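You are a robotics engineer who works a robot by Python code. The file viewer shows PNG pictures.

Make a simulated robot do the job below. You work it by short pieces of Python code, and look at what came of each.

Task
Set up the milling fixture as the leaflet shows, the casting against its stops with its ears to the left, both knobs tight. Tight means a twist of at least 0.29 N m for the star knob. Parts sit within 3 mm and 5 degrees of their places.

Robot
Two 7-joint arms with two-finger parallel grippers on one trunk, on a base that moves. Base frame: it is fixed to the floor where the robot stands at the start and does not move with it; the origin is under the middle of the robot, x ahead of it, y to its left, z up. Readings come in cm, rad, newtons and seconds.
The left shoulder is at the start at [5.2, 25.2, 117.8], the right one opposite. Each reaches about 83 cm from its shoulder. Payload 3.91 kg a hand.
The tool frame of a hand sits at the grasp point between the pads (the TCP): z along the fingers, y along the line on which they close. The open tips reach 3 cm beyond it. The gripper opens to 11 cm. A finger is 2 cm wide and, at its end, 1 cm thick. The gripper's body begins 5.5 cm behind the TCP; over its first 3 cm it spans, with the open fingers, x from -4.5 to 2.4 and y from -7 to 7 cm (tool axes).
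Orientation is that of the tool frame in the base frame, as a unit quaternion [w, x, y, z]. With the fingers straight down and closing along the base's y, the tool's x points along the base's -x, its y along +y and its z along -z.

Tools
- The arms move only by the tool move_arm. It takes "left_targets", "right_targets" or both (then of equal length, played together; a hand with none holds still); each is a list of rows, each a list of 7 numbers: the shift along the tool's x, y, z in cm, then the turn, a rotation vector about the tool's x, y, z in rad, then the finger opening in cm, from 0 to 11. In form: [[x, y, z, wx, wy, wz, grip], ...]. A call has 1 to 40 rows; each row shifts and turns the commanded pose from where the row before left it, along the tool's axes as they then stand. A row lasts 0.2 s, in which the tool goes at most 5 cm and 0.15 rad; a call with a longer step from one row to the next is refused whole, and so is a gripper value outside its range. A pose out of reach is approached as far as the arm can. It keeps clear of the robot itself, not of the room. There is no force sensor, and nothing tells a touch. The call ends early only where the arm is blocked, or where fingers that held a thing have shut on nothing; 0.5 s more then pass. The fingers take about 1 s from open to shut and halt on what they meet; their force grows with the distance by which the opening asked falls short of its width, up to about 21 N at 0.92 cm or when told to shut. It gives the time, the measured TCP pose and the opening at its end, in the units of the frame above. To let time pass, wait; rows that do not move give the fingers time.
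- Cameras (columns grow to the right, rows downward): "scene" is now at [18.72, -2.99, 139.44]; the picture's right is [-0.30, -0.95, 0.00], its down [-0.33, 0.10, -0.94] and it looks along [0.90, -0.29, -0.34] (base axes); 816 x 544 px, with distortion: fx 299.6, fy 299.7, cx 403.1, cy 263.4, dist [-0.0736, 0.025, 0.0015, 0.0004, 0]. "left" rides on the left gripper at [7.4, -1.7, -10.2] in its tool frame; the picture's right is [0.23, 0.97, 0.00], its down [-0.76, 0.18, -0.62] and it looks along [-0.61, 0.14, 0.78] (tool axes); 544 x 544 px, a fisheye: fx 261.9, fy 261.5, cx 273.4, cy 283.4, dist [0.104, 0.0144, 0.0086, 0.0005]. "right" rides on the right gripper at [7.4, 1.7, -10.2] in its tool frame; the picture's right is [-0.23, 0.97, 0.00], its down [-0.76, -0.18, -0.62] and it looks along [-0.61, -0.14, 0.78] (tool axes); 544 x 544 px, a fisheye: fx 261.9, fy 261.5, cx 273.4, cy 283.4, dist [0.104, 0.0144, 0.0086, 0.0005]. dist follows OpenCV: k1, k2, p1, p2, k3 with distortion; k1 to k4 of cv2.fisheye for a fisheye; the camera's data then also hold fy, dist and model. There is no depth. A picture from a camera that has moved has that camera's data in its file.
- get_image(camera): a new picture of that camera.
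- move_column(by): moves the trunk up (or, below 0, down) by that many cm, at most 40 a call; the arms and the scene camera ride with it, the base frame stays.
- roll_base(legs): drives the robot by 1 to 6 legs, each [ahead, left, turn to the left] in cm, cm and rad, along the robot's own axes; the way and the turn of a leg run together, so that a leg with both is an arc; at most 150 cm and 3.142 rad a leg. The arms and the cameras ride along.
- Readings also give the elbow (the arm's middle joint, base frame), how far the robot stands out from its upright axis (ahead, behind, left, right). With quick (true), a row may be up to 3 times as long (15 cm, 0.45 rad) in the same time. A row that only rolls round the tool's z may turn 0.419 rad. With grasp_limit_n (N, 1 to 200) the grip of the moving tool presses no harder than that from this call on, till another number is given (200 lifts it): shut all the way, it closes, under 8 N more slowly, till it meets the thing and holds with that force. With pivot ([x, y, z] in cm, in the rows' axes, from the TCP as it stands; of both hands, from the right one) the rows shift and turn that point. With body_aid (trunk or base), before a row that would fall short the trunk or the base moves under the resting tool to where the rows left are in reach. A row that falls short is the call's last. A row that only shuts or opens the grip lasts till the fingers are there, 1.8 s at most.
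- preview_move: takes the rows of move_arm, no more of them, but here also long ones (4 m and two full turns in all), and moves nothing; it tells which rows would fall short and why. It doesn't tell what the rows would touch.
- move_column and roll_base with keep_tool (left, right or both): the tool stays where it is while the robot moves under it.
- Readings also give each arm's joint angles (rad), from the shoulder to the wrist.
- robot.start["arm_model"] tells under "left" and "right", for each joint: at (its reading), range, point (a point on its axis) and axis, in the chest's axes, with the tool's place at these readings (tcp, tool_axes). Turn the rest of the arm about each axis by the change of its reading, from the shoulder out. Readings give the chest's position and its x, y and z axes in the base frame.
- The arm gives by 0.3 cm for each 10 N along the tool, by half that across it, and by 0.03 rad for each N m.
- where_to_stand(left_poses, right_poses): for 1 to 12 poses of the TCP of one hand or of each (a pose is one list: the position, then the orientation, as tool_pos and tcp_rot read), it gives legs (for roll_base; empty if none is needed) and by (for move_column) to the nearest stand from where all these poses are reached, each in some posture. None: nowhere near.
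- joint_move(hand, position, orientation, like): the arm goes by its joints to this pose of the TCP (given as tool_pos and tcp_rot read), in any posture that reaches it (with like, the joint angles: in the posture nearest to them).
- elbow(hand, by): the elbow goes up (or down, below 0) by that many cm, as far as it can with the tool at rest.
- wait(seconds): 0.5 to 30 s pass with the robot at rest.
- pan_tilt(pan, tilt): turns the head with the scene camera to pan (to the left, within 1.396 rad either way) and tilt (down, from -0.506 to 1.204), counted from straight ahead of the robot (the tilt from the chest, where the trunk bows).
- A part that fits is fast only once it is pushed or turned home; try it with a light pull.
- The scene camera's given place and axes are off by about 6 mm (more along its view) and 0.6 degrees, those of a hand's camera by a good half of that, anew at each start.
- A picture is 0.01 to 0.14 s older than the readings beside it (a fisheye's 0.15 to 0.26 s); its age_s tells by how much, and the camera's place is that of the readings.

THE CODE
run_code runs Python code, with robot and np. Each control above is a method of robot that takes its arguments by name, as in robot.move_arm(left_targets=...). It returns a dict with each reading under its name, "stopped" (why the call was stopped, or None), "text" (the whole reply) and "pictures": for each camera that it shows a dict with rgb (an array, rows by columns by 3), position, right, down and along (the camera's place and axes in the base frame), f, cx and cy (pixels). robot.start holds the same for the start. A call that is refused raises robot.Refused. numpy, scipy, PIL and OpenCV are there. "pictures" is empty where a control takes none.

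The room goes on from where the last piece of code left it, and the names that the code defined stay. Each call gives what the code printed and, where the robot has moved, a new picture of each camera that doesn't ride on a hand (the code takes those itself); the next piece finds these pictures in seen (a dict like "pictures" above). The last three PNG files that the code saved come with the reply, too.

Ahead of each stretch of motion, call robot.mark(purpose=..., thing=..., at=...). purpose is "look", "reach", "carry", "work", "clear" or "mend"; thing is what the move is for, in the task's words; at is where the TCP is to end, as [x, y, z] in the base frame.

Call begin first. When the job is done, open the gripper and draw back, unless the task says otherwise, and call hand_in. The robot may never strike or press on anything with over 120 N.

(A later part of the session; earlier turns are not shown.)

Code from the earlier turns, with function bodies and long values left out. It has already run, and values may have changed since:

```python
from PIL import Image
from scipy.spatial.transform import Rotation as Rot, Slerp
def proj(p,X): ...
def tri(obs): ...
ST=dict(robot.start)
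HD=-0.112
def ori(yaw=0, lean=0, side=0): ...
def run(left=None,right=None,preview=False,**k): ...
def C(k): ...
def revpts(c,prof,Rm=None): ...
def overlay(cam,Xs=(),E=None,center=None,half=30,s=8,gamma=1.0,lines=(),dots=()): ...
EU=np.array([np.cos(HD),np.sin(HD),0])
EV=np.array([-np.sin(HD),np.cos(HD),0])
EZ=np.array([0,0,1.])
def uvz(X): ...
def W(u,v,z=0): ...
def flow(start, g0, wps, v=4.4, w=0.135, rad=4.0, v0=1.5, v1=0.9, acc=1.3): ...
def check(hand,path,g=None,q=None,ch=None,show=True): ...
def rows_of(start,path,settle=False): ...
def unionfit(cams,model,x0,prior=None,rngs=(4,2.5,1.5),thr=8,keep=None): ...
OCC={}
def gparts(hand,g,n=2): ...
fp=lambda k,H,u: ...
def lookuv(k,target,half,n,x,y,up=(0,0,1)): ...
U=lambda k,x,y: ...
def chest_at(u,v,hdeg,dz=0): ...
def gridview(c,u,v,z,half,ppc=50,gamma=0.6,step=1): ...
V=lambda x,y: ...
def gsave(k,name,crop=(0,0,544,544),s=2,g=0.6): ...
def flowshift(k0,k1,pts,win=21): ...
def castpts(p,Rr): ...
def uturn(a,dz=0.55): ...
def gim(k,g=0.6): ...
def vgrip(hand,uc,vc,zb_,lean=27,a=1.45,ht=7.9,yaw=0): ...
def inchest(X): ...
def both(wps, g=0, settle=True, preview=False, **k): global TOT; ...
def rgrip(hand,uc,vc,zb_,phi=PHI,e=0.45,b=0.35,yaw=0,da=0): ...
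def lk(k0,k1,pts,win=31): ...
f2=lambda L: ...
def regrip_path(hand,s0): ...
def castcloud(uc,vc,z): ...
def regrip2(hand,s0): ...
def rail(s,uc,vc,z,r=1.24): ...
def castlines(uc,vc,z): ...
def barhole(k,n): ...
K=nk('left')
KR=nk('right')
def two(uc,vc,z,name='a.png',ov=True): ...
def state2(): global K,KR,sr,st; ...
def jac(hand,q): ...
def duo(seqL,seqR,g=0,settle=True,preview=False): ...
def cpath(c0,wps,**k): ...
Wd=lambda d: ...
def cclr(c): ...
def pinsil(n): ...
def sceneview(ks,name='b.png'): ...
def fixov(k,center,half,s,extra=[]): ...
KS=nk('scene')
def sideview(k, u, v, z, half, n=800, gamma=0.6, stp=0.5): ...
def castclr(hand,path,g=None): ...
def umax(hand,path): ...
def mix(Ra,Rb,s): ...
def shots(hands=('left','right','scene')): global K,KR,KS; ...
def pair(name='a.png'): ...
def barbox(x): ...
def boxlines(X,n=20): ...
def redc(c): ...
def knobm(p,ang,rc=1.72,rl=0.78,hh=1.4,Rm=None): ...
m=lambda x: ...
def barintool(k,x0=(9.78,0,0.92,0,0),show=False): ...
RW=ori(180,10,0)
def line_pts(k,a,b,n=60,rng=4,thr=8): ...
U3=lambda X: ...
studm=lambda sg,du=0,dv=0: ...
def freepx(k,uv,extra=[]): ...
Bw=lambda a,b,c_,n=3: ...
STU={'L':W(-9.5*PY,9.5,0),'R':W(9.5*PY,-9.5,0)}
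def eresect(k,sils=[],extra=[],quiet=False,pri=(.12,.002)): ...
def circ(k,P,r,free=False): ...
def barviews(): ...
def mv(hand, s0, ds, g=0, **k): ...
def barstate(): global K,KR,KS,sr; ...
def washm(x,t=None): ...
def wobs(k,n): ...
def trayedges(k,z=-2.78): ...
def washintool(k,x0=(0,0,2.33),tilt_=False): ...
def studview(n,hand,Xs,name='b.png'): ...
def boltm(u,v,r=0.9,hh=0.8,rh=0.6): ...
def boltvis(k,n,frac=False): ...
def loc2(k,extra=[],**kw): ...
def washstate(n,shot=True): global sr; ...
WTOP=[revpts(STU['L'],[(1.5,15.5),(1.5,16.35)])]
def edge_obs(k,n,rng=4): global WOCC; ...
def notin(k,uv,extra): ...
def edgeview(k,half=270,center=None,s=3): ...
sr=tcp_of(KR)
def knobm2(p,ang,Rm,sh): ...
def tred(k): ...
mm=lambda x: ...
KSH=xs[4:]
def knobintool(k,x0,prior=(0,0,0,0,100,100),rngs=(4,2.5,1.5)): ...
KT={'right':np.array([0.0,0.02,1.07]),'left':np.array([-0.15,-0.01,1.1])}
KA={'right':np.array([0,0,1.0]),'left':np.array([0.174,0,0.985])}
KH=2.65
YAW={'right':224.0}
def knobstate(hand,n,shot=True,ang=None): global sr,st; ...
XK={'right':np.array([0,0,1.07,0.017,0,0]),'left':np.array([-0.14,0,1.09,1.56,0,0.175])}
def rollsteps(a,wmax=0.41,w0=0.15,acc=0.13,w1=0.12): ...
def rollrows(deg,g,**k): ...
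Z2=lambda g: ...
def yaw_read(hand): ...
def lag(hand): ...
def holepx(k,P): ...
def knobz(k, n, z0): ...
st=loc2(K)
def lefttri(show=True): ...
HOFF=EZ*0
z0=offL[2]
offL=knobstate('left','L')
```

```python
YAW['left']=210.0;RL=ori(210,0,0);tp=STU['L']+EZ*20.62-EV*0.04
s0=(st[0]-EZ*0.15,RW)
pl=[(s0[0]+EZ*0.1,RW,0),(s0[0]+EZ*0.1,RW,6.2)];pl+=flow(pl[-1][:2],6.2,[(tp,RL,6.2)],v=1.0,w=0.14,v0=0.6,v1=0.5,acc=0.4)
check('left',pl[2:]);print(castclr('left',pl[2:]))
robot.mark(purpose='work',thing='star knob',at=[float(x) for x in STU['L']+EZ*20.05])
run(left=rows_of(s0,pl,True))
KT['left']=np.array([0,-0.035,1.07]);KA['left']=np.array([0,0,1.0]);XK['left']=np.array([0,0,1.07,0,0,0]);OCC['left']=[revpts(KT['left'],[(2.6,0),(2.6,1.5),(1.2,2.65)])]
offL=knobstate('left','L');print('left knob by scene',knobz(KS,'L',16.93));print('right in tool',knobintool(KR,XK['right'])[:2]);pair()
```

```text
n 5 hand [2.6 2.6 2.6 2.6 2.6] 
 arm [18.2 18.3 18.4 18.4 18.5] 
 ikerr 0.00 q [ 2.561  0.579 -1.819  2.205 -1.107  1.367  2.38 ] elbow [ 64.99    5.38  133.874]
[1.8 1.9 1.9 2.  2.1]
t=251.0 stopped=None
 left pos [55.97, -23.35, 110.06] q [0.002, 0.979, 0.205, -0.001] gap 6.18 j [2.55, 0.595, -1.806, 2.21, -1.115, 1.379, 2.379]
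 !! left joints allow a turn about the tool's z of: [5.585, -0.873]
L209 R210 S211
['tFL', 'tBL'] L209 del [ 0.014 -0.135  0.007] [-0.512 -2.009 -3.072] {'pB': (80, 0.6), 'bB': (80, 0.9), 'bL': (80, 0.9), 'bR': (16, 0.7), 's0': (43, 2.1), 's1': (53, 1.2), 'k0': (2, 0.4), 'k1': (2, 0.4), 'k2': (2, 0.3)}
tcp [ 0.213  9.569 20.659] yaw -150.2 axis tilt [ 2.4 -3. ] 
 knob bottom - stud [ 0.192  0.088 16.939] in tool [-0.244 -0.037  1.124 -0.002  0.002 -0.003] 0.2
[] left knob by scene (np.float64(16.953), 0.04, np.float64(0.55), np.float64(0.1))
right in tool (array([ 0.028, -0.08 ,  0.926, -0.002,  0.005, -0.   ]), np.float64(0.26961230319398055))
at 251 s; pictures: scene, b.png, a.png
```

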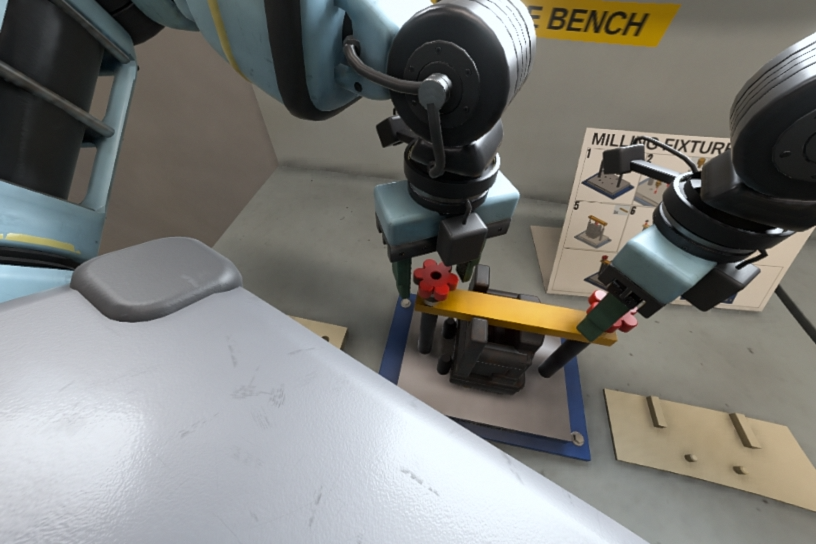

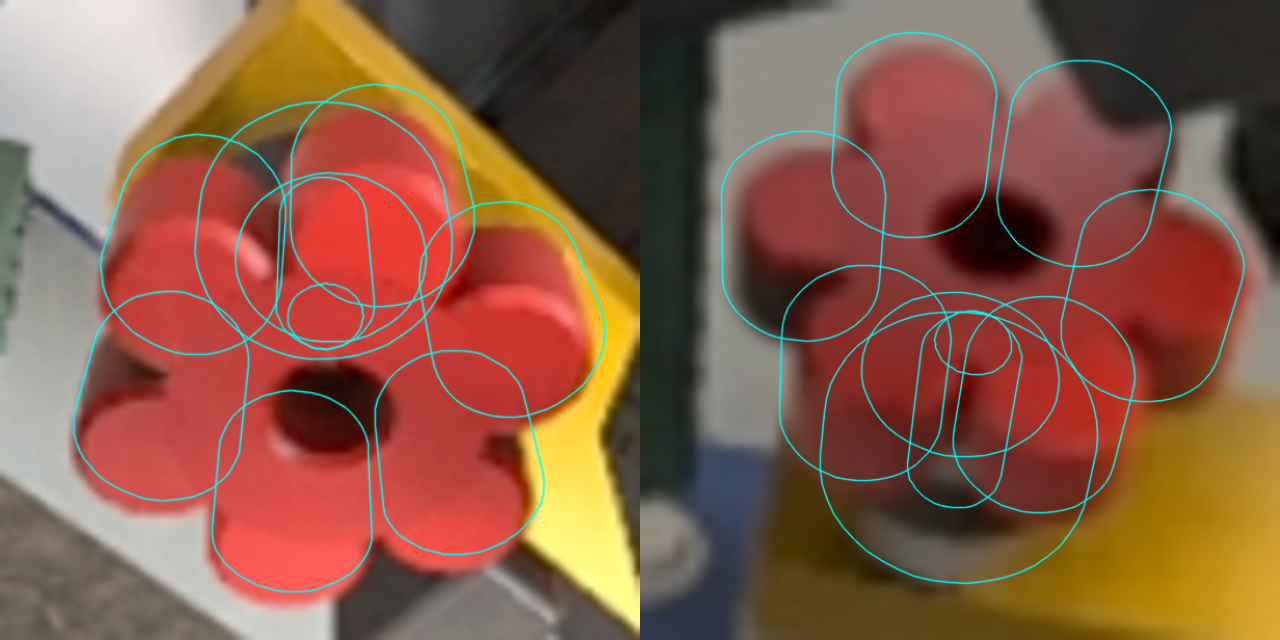

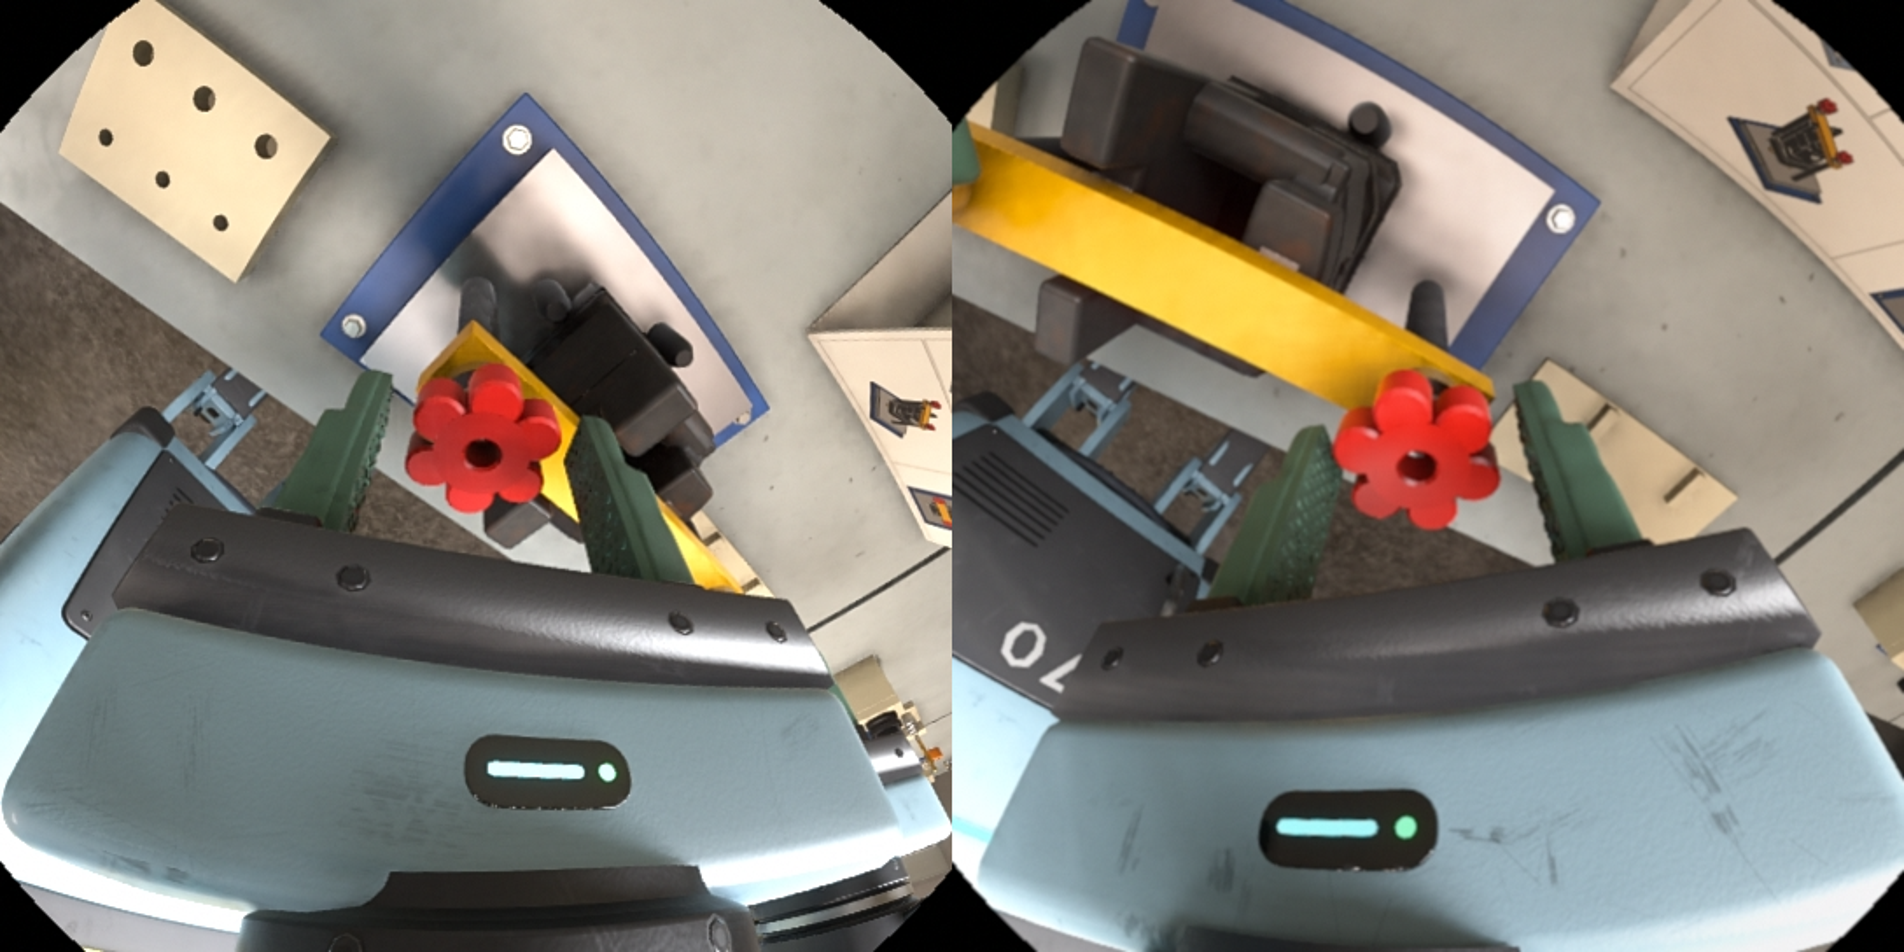

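```python
run(left=[[-0.17,0,0,0,0,0,5.6],[0,0,0,0,0,0,0]]);offL=knobstate('left','L')
ll=[[0,0,0.25,0,0,0,0]]+rollrows(300,0)+Z2(0);r=run(left=ll,preview=True)
```

```text
t=252.5 stopped=None
 left pos [55.81, -23.4, 110.11] q [-0.001, 0.979, 0.204, 0.0] gap 4.47 j [2.559, 0.585, -1.819, 2.21, -1.108, 1.368, 2.379]
 !! left joints allow a turn about the tool's z of: [5.585, -0.873]
L212 R213 S214
['tFL', 'tBL'] L212 del [-0.009 -0.02  -0.01 ] [-0.016 -1.968  0.523] {'pB': (80, 0.6), 'bB': (80, 0.8), 'bL': (80, 0.9), 'bR': (15, 0.7), 's0': (43, 2.2), 's1': (53, 1.1), 'k0': (2, 0.5), 'k1': (2, 0.5), 'k2': (2, 0.3)}
tcp [ 0.041  9.488 20.629] yaw -150.0 axis tilt [2.7 1.1] 
 knob bottom - stud [ 0.021  0.022 16.909] in tool [-0.054 -0.026  1.085  0.004 -0.014 -0.002] 0.25
[] 18 rows: every row is in reach
at 253 s; pictures: scene, b.png
```

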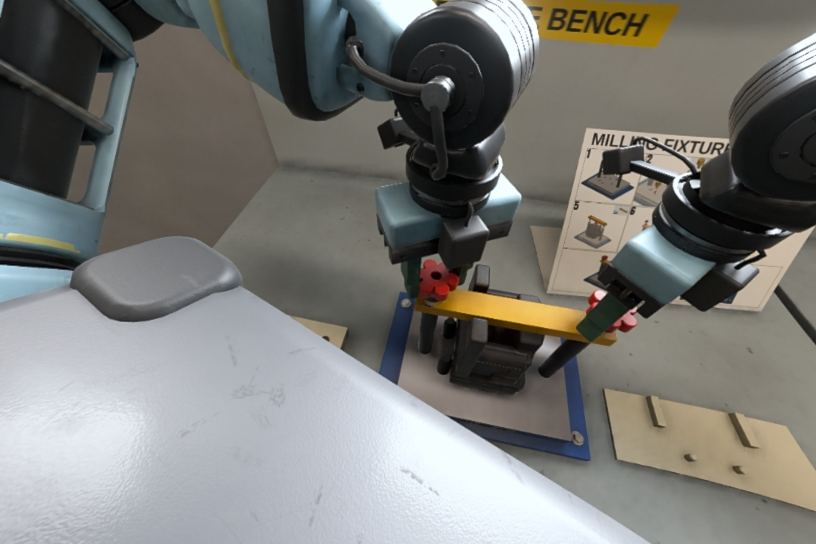

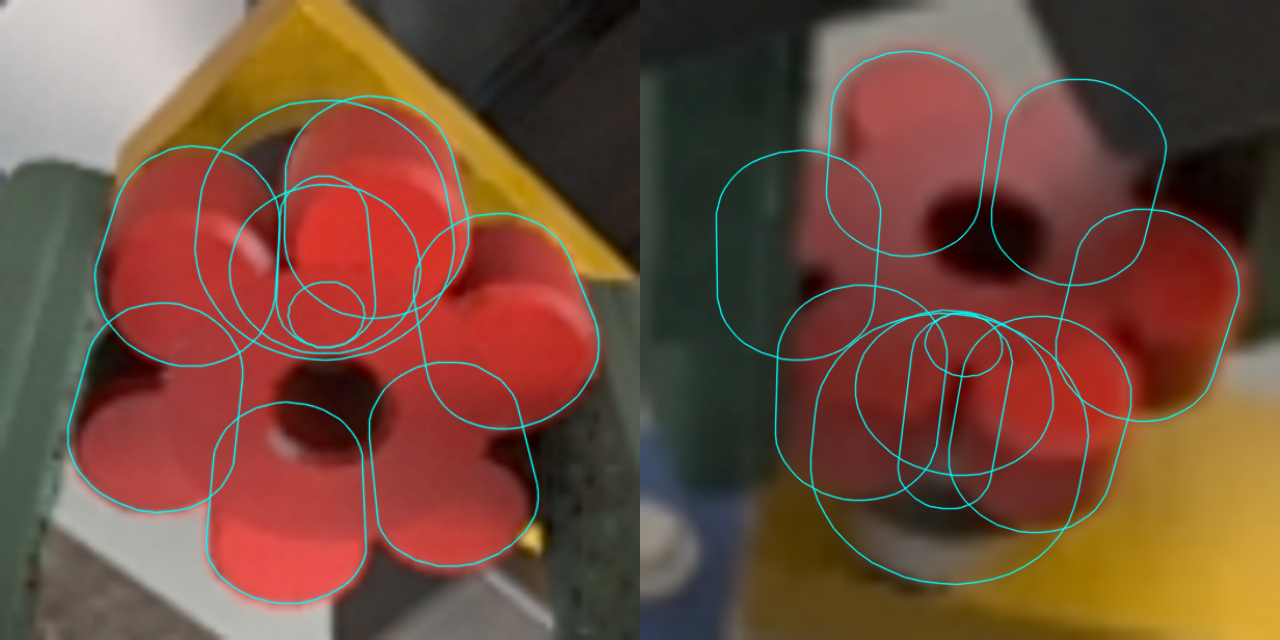

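```python
print('lag before',lag('left'));run(left=ll);YAW['left']-=300;z0=offL[2];offL=knobstate('left','L');print('moved',z0-offL[2],'lag mrad',lag('left'));pair()
print('right knob by left cam / left by right cam not in view' )
```

```text
lag before -0.7260062870574133
t=256.2 stopped=None
 left pos [55.76, -23.59, 109.88] q [0.0, 0.747, 0.664, 0.0] gap 4.47 j [2.1, 0.586, -1.332, 2.21, -1.285, 1.751, -2.714]
 !! left joints allow a turn about the tool's z of: [0.349, -6.109]
L215 R216 S217
['tFL', 'tBL'] L215 del [ 0.045  0.002 -0.012] [-1.429 -0.143 11.099] {'pF': (64, 1.1), 'pB': (30, 1.1), 'bF': (71, 0.6), 'bB': (35, 0.4), 's0': (50, 0.9), 's1': (47, 2.0)}
tcp [ 0.099  9.55  20.473] yaw -89.7 axis tilt [-0.8  1.8] 
 knob bottom - stud [ 0.048  0.057 16.753] in tool [-0.037 -0.076  1.049  0.019 -0.044  0.003] 0.35
[] moved 0.15642266415277106 lag mrad -5.511553055395896
right knob by left cam / left by right cam not in view
at 256 s; pictures: scene, b.png, a.png
```

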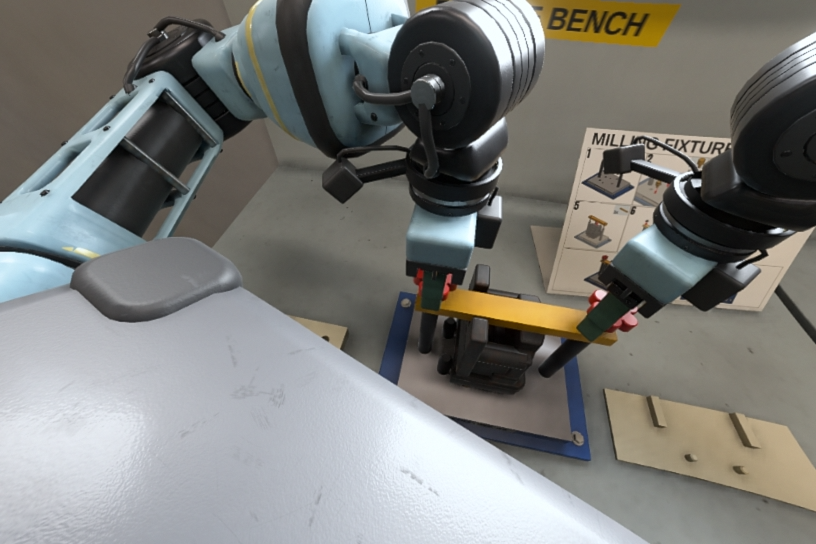

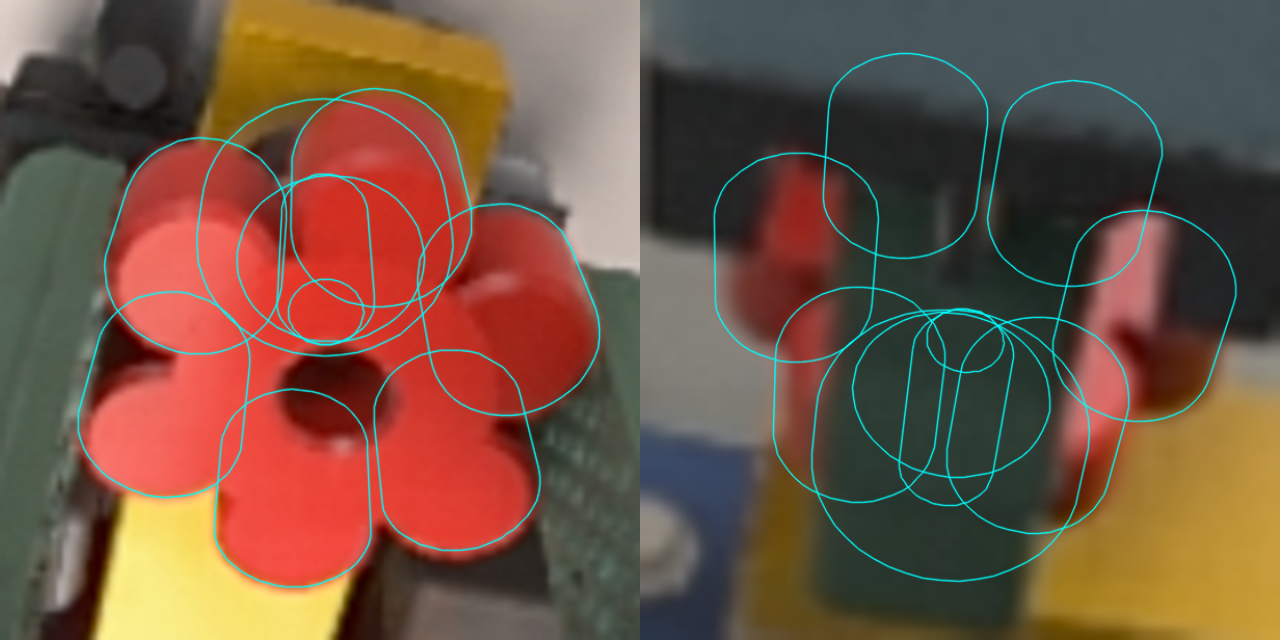

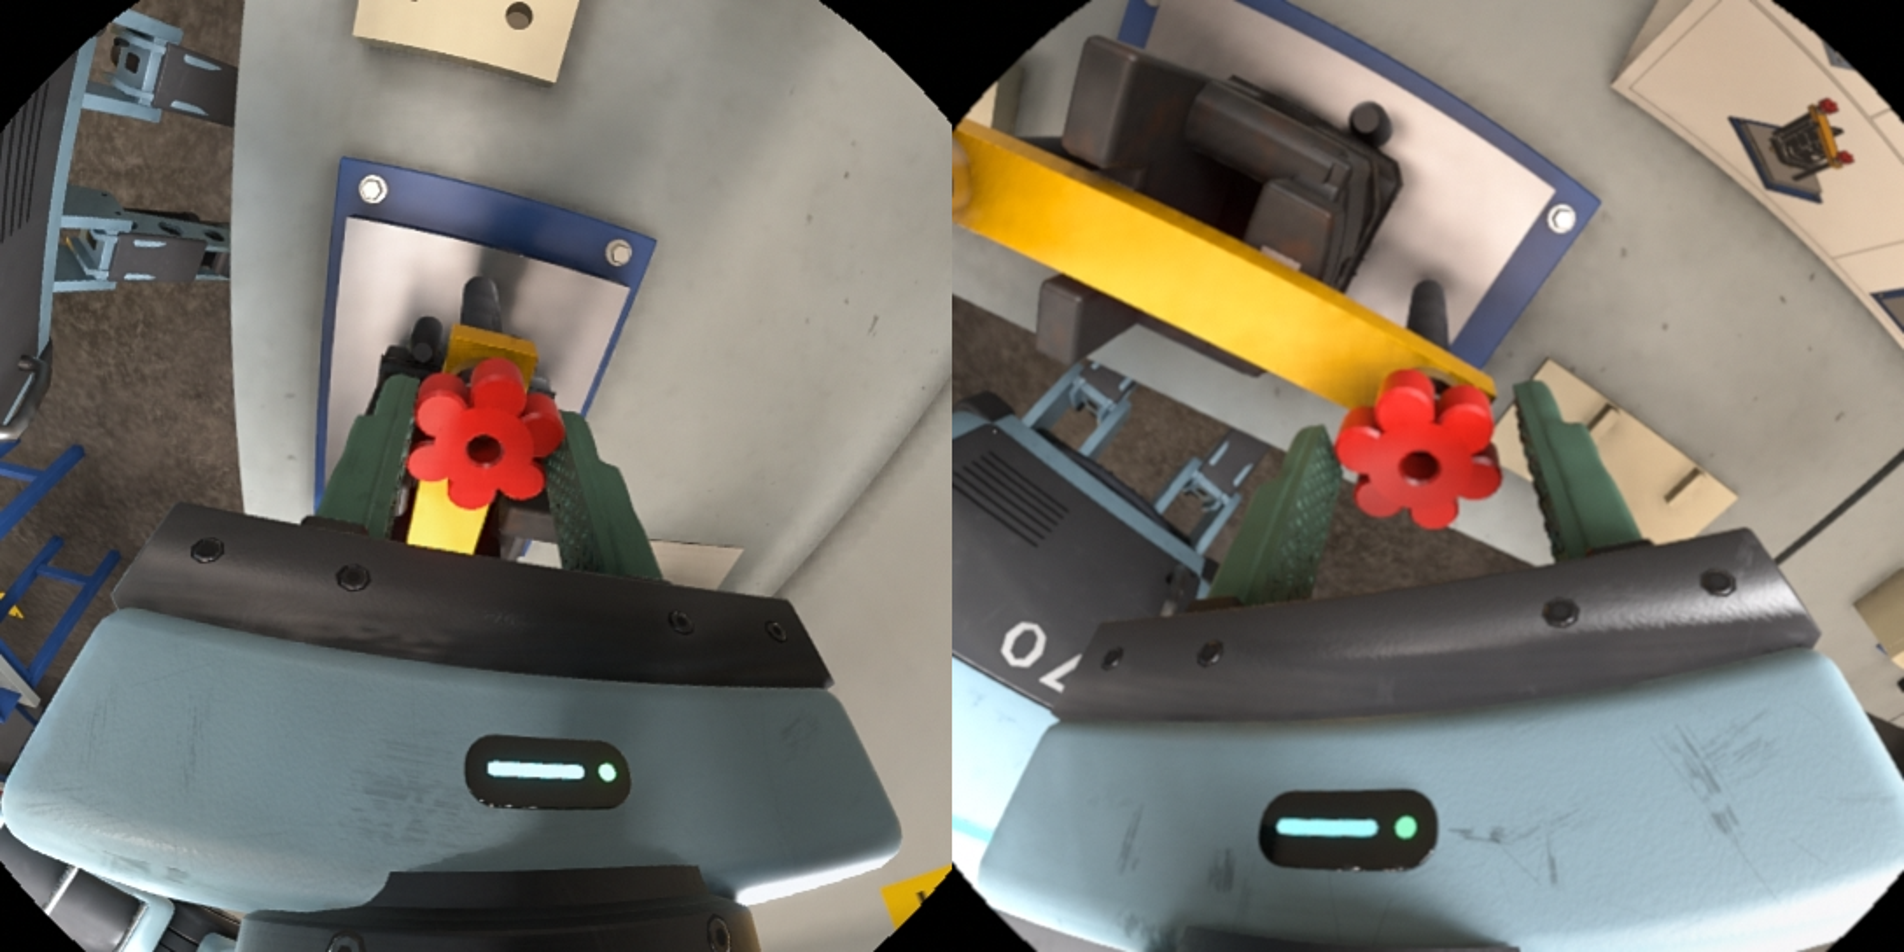

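```python
run(left=[[0,0,0,0,0,0,6.0]]+rollrows(-300,6.0)+Z2(6.0));YAW['left']+=300
import io,contextlib
def knobs2(zl,zr,pic=True):
    global st,sr
    shots()
    with contextlib.redirect_stdout(io.StringIO()):
        st=loc2(K);sr=loc2(KR)
        loc2(KS,extra=[s[1].apply(Y)+s[0] for hd,s in (('left',st),('right',sr)) for Y in gparts(hd,ST[hd+'_finger_gap'])+OCC[hd]]+[Bw((-12,-5),(-3,20),(-3,0))])
    o={};ims=[]
    for hd,k,s,n,z in (('left',K,st,'L',zl),('right',KR,sr,'R',zr)):
        x,e,im=knobintool(k,XK[hd],prior=(0,0,0,0,400,400));o[hd]=x;ims.append(im)
        try: kz=[float(a) for a in knobz(KS,n,z)]
        except Exception: kz=None
        yaw=np.degrees(np.arctan2(*(-s[1].apply([1,0,0]))[[1,0]])-HD)
        print(hd,'tcp-stud',uvz(s[0])-uvz(STU[n]),'knob in tool',x,'e %.2f'%e,'bottom %.2f'%(uvz(s[0])[2]-x[2]-KH),'scene',kz,'lag read %.1f cam %.1f'%(lag(hd),((yaw-YAW[hd]+180)%360-180)*17.453))
    if pic: Image.fromarray(np.hstack(ims)).save('a.png')
    return o
OCC['right']=[revpts(KT['right'],[(2.6,0),(2.6,1.5),(1.2,2.65)])];WTOP.append(revpts(STU['L'],[(2.6,17.5),(2.6,19.6)]))
o=knobs2(16.8,16.8)
def stroke(deg,feed=None,**k):
    rows=rollrows(deg,0,w0=0.14,**k);rows[0][2]=float(0.15*deg/360 if feed is None else feed);return rows
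rows=[[0,0,0,0,0,0,0]]+stroke(300)+Z2(0);r=run(rows,rows,preview=True)
```

```text
t=260.2 stopped=None
 left pos [55.89, -23.52, 109.68] q [0.0, 0.979, 0.202, -0.001] gap 5.97 j [2.642, 0.565, -1.913, 2.211, -1.07, 1.295, 2.337]
 !! left joints allow a turn about the tool's z of: [5.585, -0.873]
L218 R219 S220
left tcp-stud [ 0.105  0.026 20.361] knob in tool [-0.139 -0.027  0.955 -0.006  0.    -0.   ] e 0.17 bottom 16.76 scene [16.852, 0.03, 0.58, 0.07] lag read -4.6 cam -1.1
right tcp-stud [ 0.017 -0.07  20.329] knob in tool [-0.02  -0.07   0.914 -0.001  0.    -0.   ] e 0.28 bottom 16.77 scene None lag read -0.4 cam -0.2
18 rows: every row is in reach
at 260 s; pictures: scene, a.png
```

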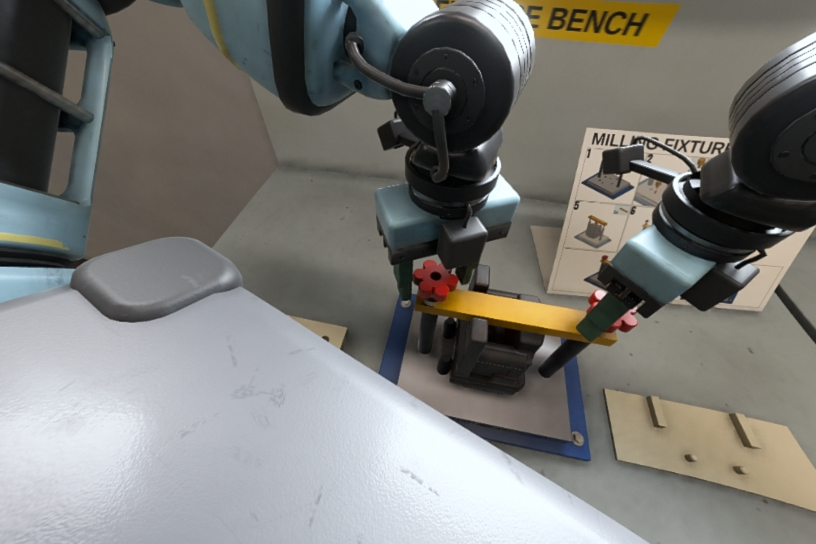

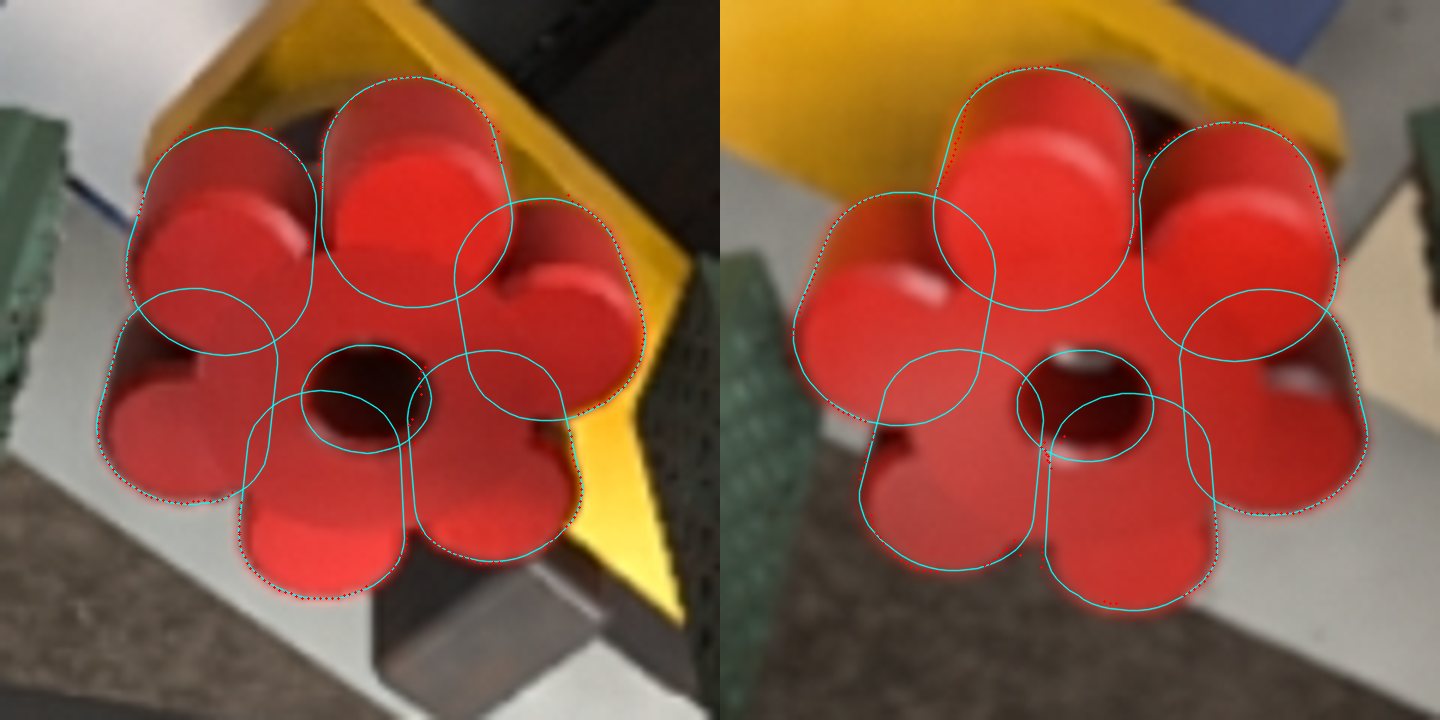

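```python
def closerows(hd,o):
    d=(o[hd][:2]-KT[hd][:2])*0.5
    return [[float(d[0]),float(d[1]),0,0,0,0,5.5]] if np.linalg.norm(d)>0.04 else [[0,0,0,0,0,0,5.5]]
def both_stroke(o,deg=(300,300)):
    a=closerows('left',o)+[[0,0,0,0,0,0,0]]+stroke(deg[0])+Z2(0);b=closerows('right',o)+[[0,0,0,0,0,0,0]]+stroke(deg[1])+Z2(0)
    if not any(a[0][:2]+b[0][:2]): a,b=a[1:],b[1:]
    r=run(a,b,preview=True);assert 'every row' in r['text']
    r=run(a,b);YAW['left']-=deg[0];YAW['right']-=deg[1];assert r['stopped'] is None
def both_back(deg=(300,300)):
    a,b=[[[0,0,0,0,0,0,6.0]]+rollrows(-d,6.0)+Z2(6.0) for d in deg]
    r=run(a,b,preview=True);assert 'every row' in r['text']
    r=run(a,b);YAW['left']+=deg[0];YAW['right']+=deg[1];assert r['stopped'] is None
both_stroke(o);o=knobs2(16.7,16.68)
```

```text
19 rows: every row is in reach
t=265.1 stopped=None
 left pos [55.78, -23.43, 109.65] q [0.0, 0.749, 0.663, -0.001] gap 4.48 j [2.089, 0.588, -1.332, 2.217, -1.295, 1.749, -2.712]
 right pos [53.73, -42.36, 109.49] q [-0.002, 0.659, 0.752, 0.0] gap 4.46 j [2.644, 0.377, -2.018, 1.941, 2.133, -1.236, 2.307]
 !! left joints allow a turn about the tool's z of: [0.349, -6.109]
 !! right joints allow a turn about the tool's z of: [0.873, -5.411]
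L221 R222 S223
left tcp-stud [ 0.077  0.102 20.2  ] knob in tool [ 0.015 -0.079  0.867  0.018 -0.05   0.   ] e 0.40 bottom 16.68 scene [16.759, 0.18, 0.36, 0.14] lag read -9.7 cam -6.2
right tcp-stud [-0.019 -0.035 20.096] knob in tool [-0.004  0.002  0.873  0.003  0.    -0.   ] e 0.23 bottom 16.57 scene [16.687, 0.02, 0.57, 0.03] lag read -0.7 cam 0.2
at 265 s; pictures: scene, a.png
```

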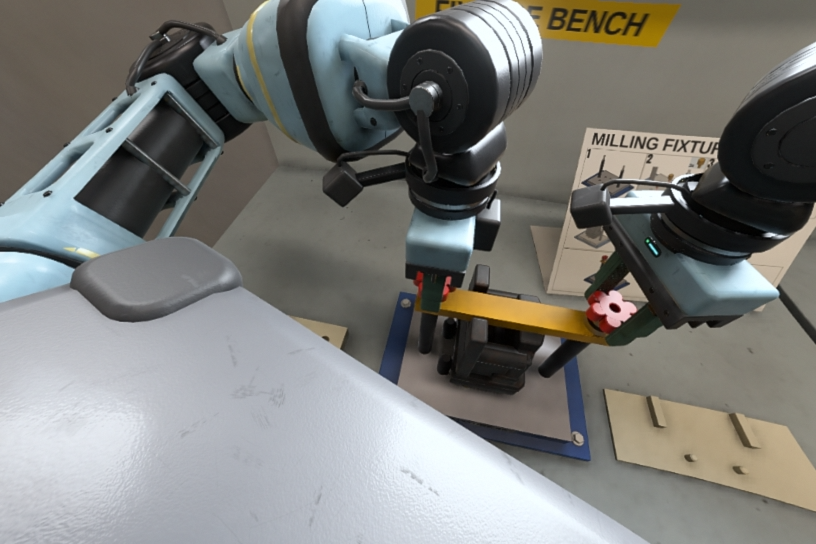

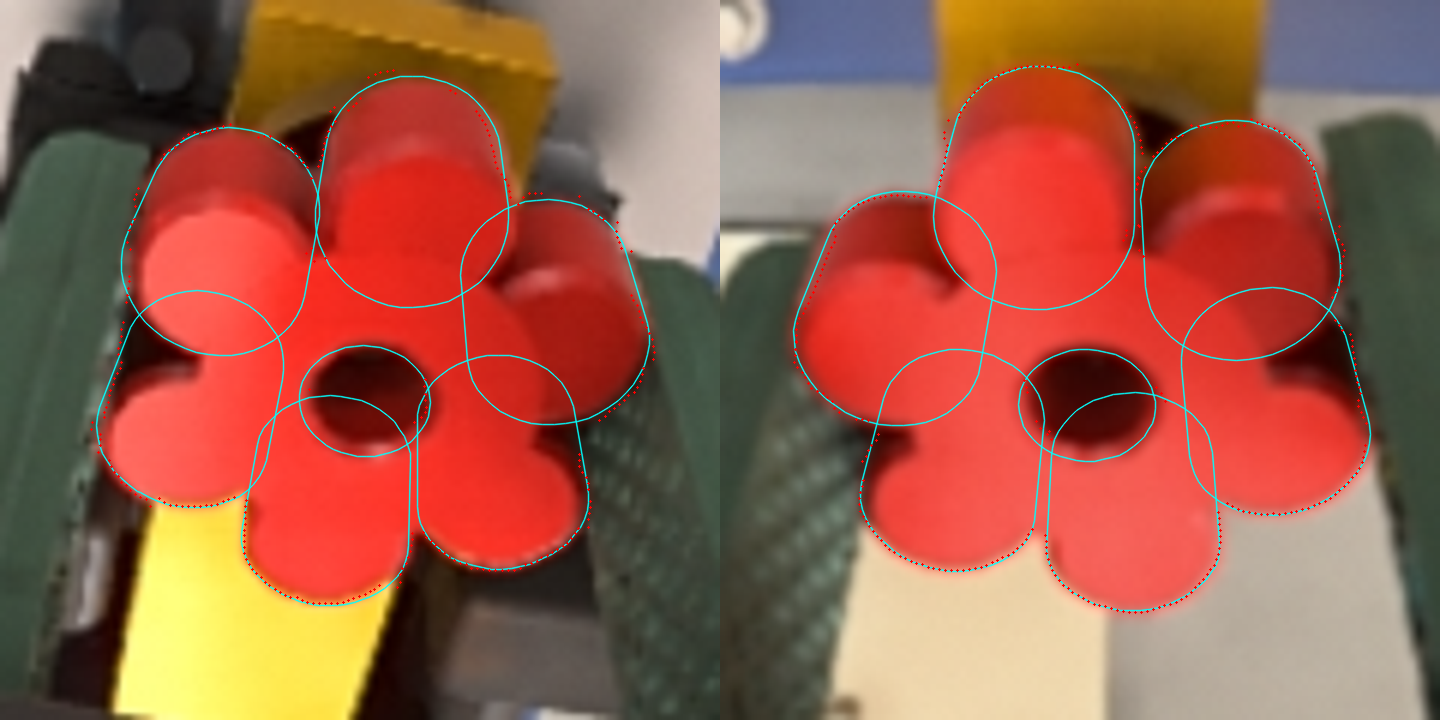

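```python
both_back();o=knobs2(16.72,16.68,pic=False)
ok=all(np.linalg.norm(o[h_][:2]-KT[h_][:2])<0.22 and abs(o[h_][3])<0.08 for h_ in o)
if ok: both_stroke(o);o=knobs2(16.6,16.56)
```

```text
18 rows: every row is in reach
t=269.9 stopped=None
 left pos [55.82, -23.47, 109.63] q [-0.001, 0.979, 0.202, -0.001] gap 5.94 j [2.627, 0.564, -1.902, 2.213, -1.08, 1.3, 2.347]
 right pos [53.6, -42.37, 109.4] q [-0.001, 0.946, 0.323, 0.0] gap 5.94 j [2.145, 0.456, -1.45, 1.941, 1.801, -1.695, -2.742]
 !! left joints allow a turn about the tool's z of: [5.585, -0.873]
 !! right joints allow a turn about the tool's z of: [6.109, -0.175]
L224 R225 S226
left tcp-stud [ 0.07  -0.034 20.25 ] knob in tool [-0.032 -0.038  0.969 -0.011 -0.    -0.   ] e 0.17 bottom 16.63 scene [16.733, 0.02, 0.56, 0.04] lag read -4.6 cam -2.8
right tcp-stud [-0.064 -0.017 20.318] knob in tool [ 0.001  0.007  1.027 -0.001  0.    -0.   ] e 0.25 bottom 16.64 scene None lag read 2.1 cam 2.9
18 rows: every row is in reach
t=273.8 stopped=None
 left pos [55.79, -23.42, 109.6] q [-0.001, 0.748, 0.664, -0.001] gap 4.44 j [2.079, 0.585, -1.325, 2.215, -1.299, 1.756, -2.712]
 right pos [53.54, -42.45, 109.4] q [0.0, 0.659, 0.752, 0.0] gap 4.46 j [2.627, 0.384, -2.0, 1.944, 2.117, -1.248, 2.318]
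 !! left joints allow a turn about the tool's z of: [0.349, -6.109]
 !! right joints allow a turn about the tool's z of: [0.873, -5.411]
L227 R228 S229
left tcp-stud [ 0.097  0.036 20.165] knob in tool [-0.006 -0.081  0.987  0.015 -0.051  0.   ] e 0.43 bottom 16.53 scene [16.321, 1.1, 1.61, 0.27] lag read -6.8 cam -0.8
right tcp-stud [-0.015 -0.05  20.053] knob in tool [ 0.003 -0.003  0.981 -0.     0.     0.   ] e 0.24 bottom 16.42 scene [16.562, 0.04, 0.57, 0.03] lag read -0.7 cam 1.7
at 274 s; pictures: scene, a.png
```

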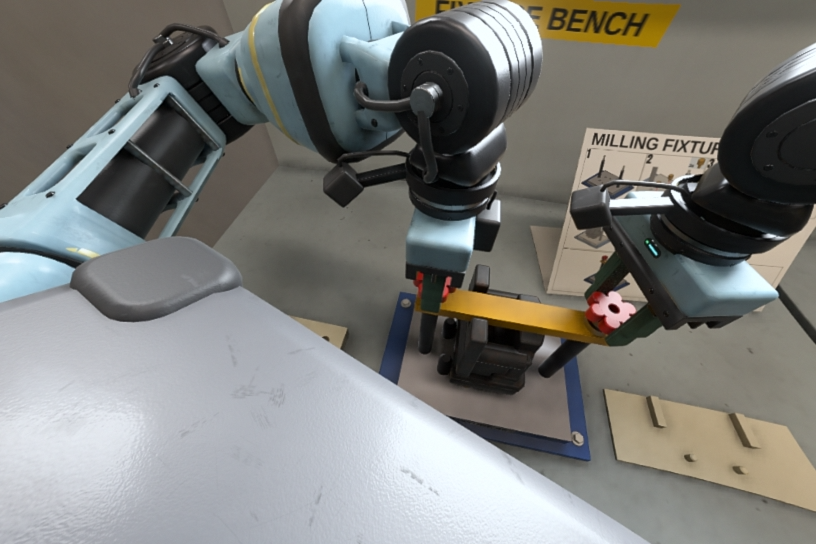

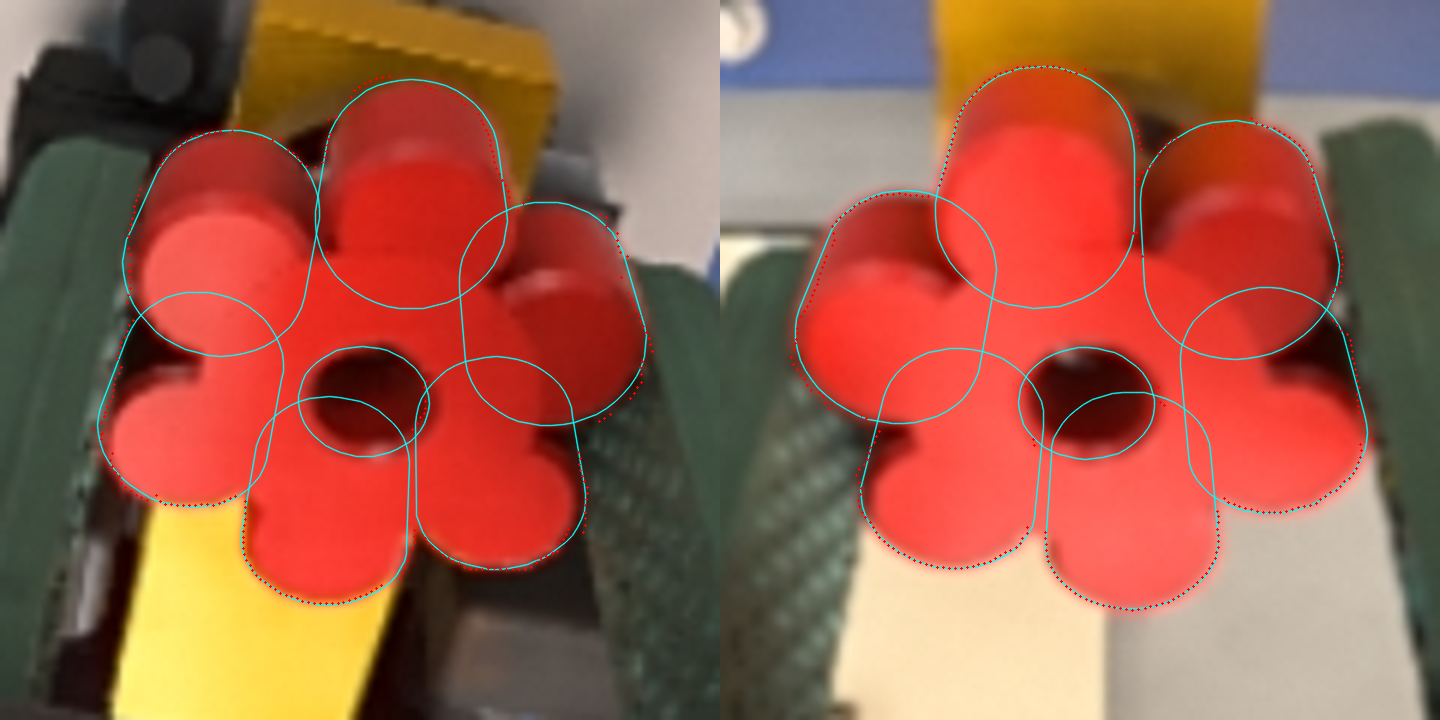

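```python
both_back();o=knobs2(16.6,16.56,pic=False)
ok=all(np.linalg.norm(o[h_][:2]-KT[h_][:2])<0.22 and abs(o[h_][3])<0.08 for h_ in o)
def sides(name='b.png'):
    Image.fromarray(np.hstack([sideview(KR,0.012,9.5,17.2,2.8,n=900,gamma=0.7),sideview(K,-0.012,-9.5,17.2,2.8,n=900,gamma=0.7)])).save(name);print('cams',uvz(C(KR)['position']),uvz(C(K)['position']))
if ok: both_stroke(o,(60,60));o=knobs2(16.58,16.54);sides()
```

```text
18 rows: every row is in reach
t=277.8 stopped=None
 left pos [55.77, -23.43, 109.61] q [0.0, 0.979, 0.202, 0.0] gap 5.96 j [2.632, 0.564, -1.908, 2.217, -1.079, 1.293, 2.346]
 right pos [53.65, -42.35, 109.37] q [0.0, 0.947, 0.323, -0.001] gap 5.96 j [2.129, 0.45, -1.438, 1.943, 1.791, -1.707, -2.735]
 !! left joints allow a turn about the tool's z of: [5.585, -0.873]
 !! right joints allow a turn about the tool's z of: [6.109, -0.175]
L230 R231 S232
left tcp-stud [-0.004 -0.027 20.173] knob in tool [-0.009 -0.009  1.035 -0.013  0.    -0.   ] e 0.21 bottom 16.49 scene [16.613, 0.04, 0.57, 0.05] lag read -4.6 cam -2.4
right tcp-stud [-0.091  0.071 20.143] knob in tool [-0.03   0.067  0.983 -0.002  0.     0.   ] e 0.19 bottom 16.51 scene [17.47, 0.02, 0.36, 0.0] lag read 1.5 cam 2.9
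8 rows: every row is in reach
t=280.0 stopped=None
 left pos [55.68, -23.53, 109.56] q [0.0, 0.949, -0.314, 0.0] gap 4.46 j [2.492, 0.595, -1.756, 2.215, -1.145, 1.414, 1.36]
 right pos [53.59, -42.35, 109.31] q [0.0, 0.981, -0.193, 0.0] gap 4.44 j [2.21, 0.459, -1.525, 1.943, 1.836, -1.634, -1.71]
 !! left joints allow a turn about the tool's z of: [4.538, -1.92]
 !! right joints allow a turn about the tool's z of: [5.061, -1.222]
L233 R234 S235
left tcp-stud [-0.078 -0.06  20.162] knob in tool [-0.032 -0.019  1.06  -0.006 -0.001  0.   ] e 0.26 bottom 16.45 scene [16.536, 0.04, 0.53, 0.07] lag read -3.5 cam -3.2
right tcp-stud [-0.074  0.    19.996] knob in tool [-0.016  0.023  0.874 -0.005  0.017  0.02 ] e 0.25 bottom 16.47 scene [16.53, 0.04, 0.57, 0.04] lag read 2.7 cam 5.1
cams [  6.305 -13.401  29.891] [ 7.181  7.469 30.714]
at 280 s; pictures: scene, a.png, b.png
```

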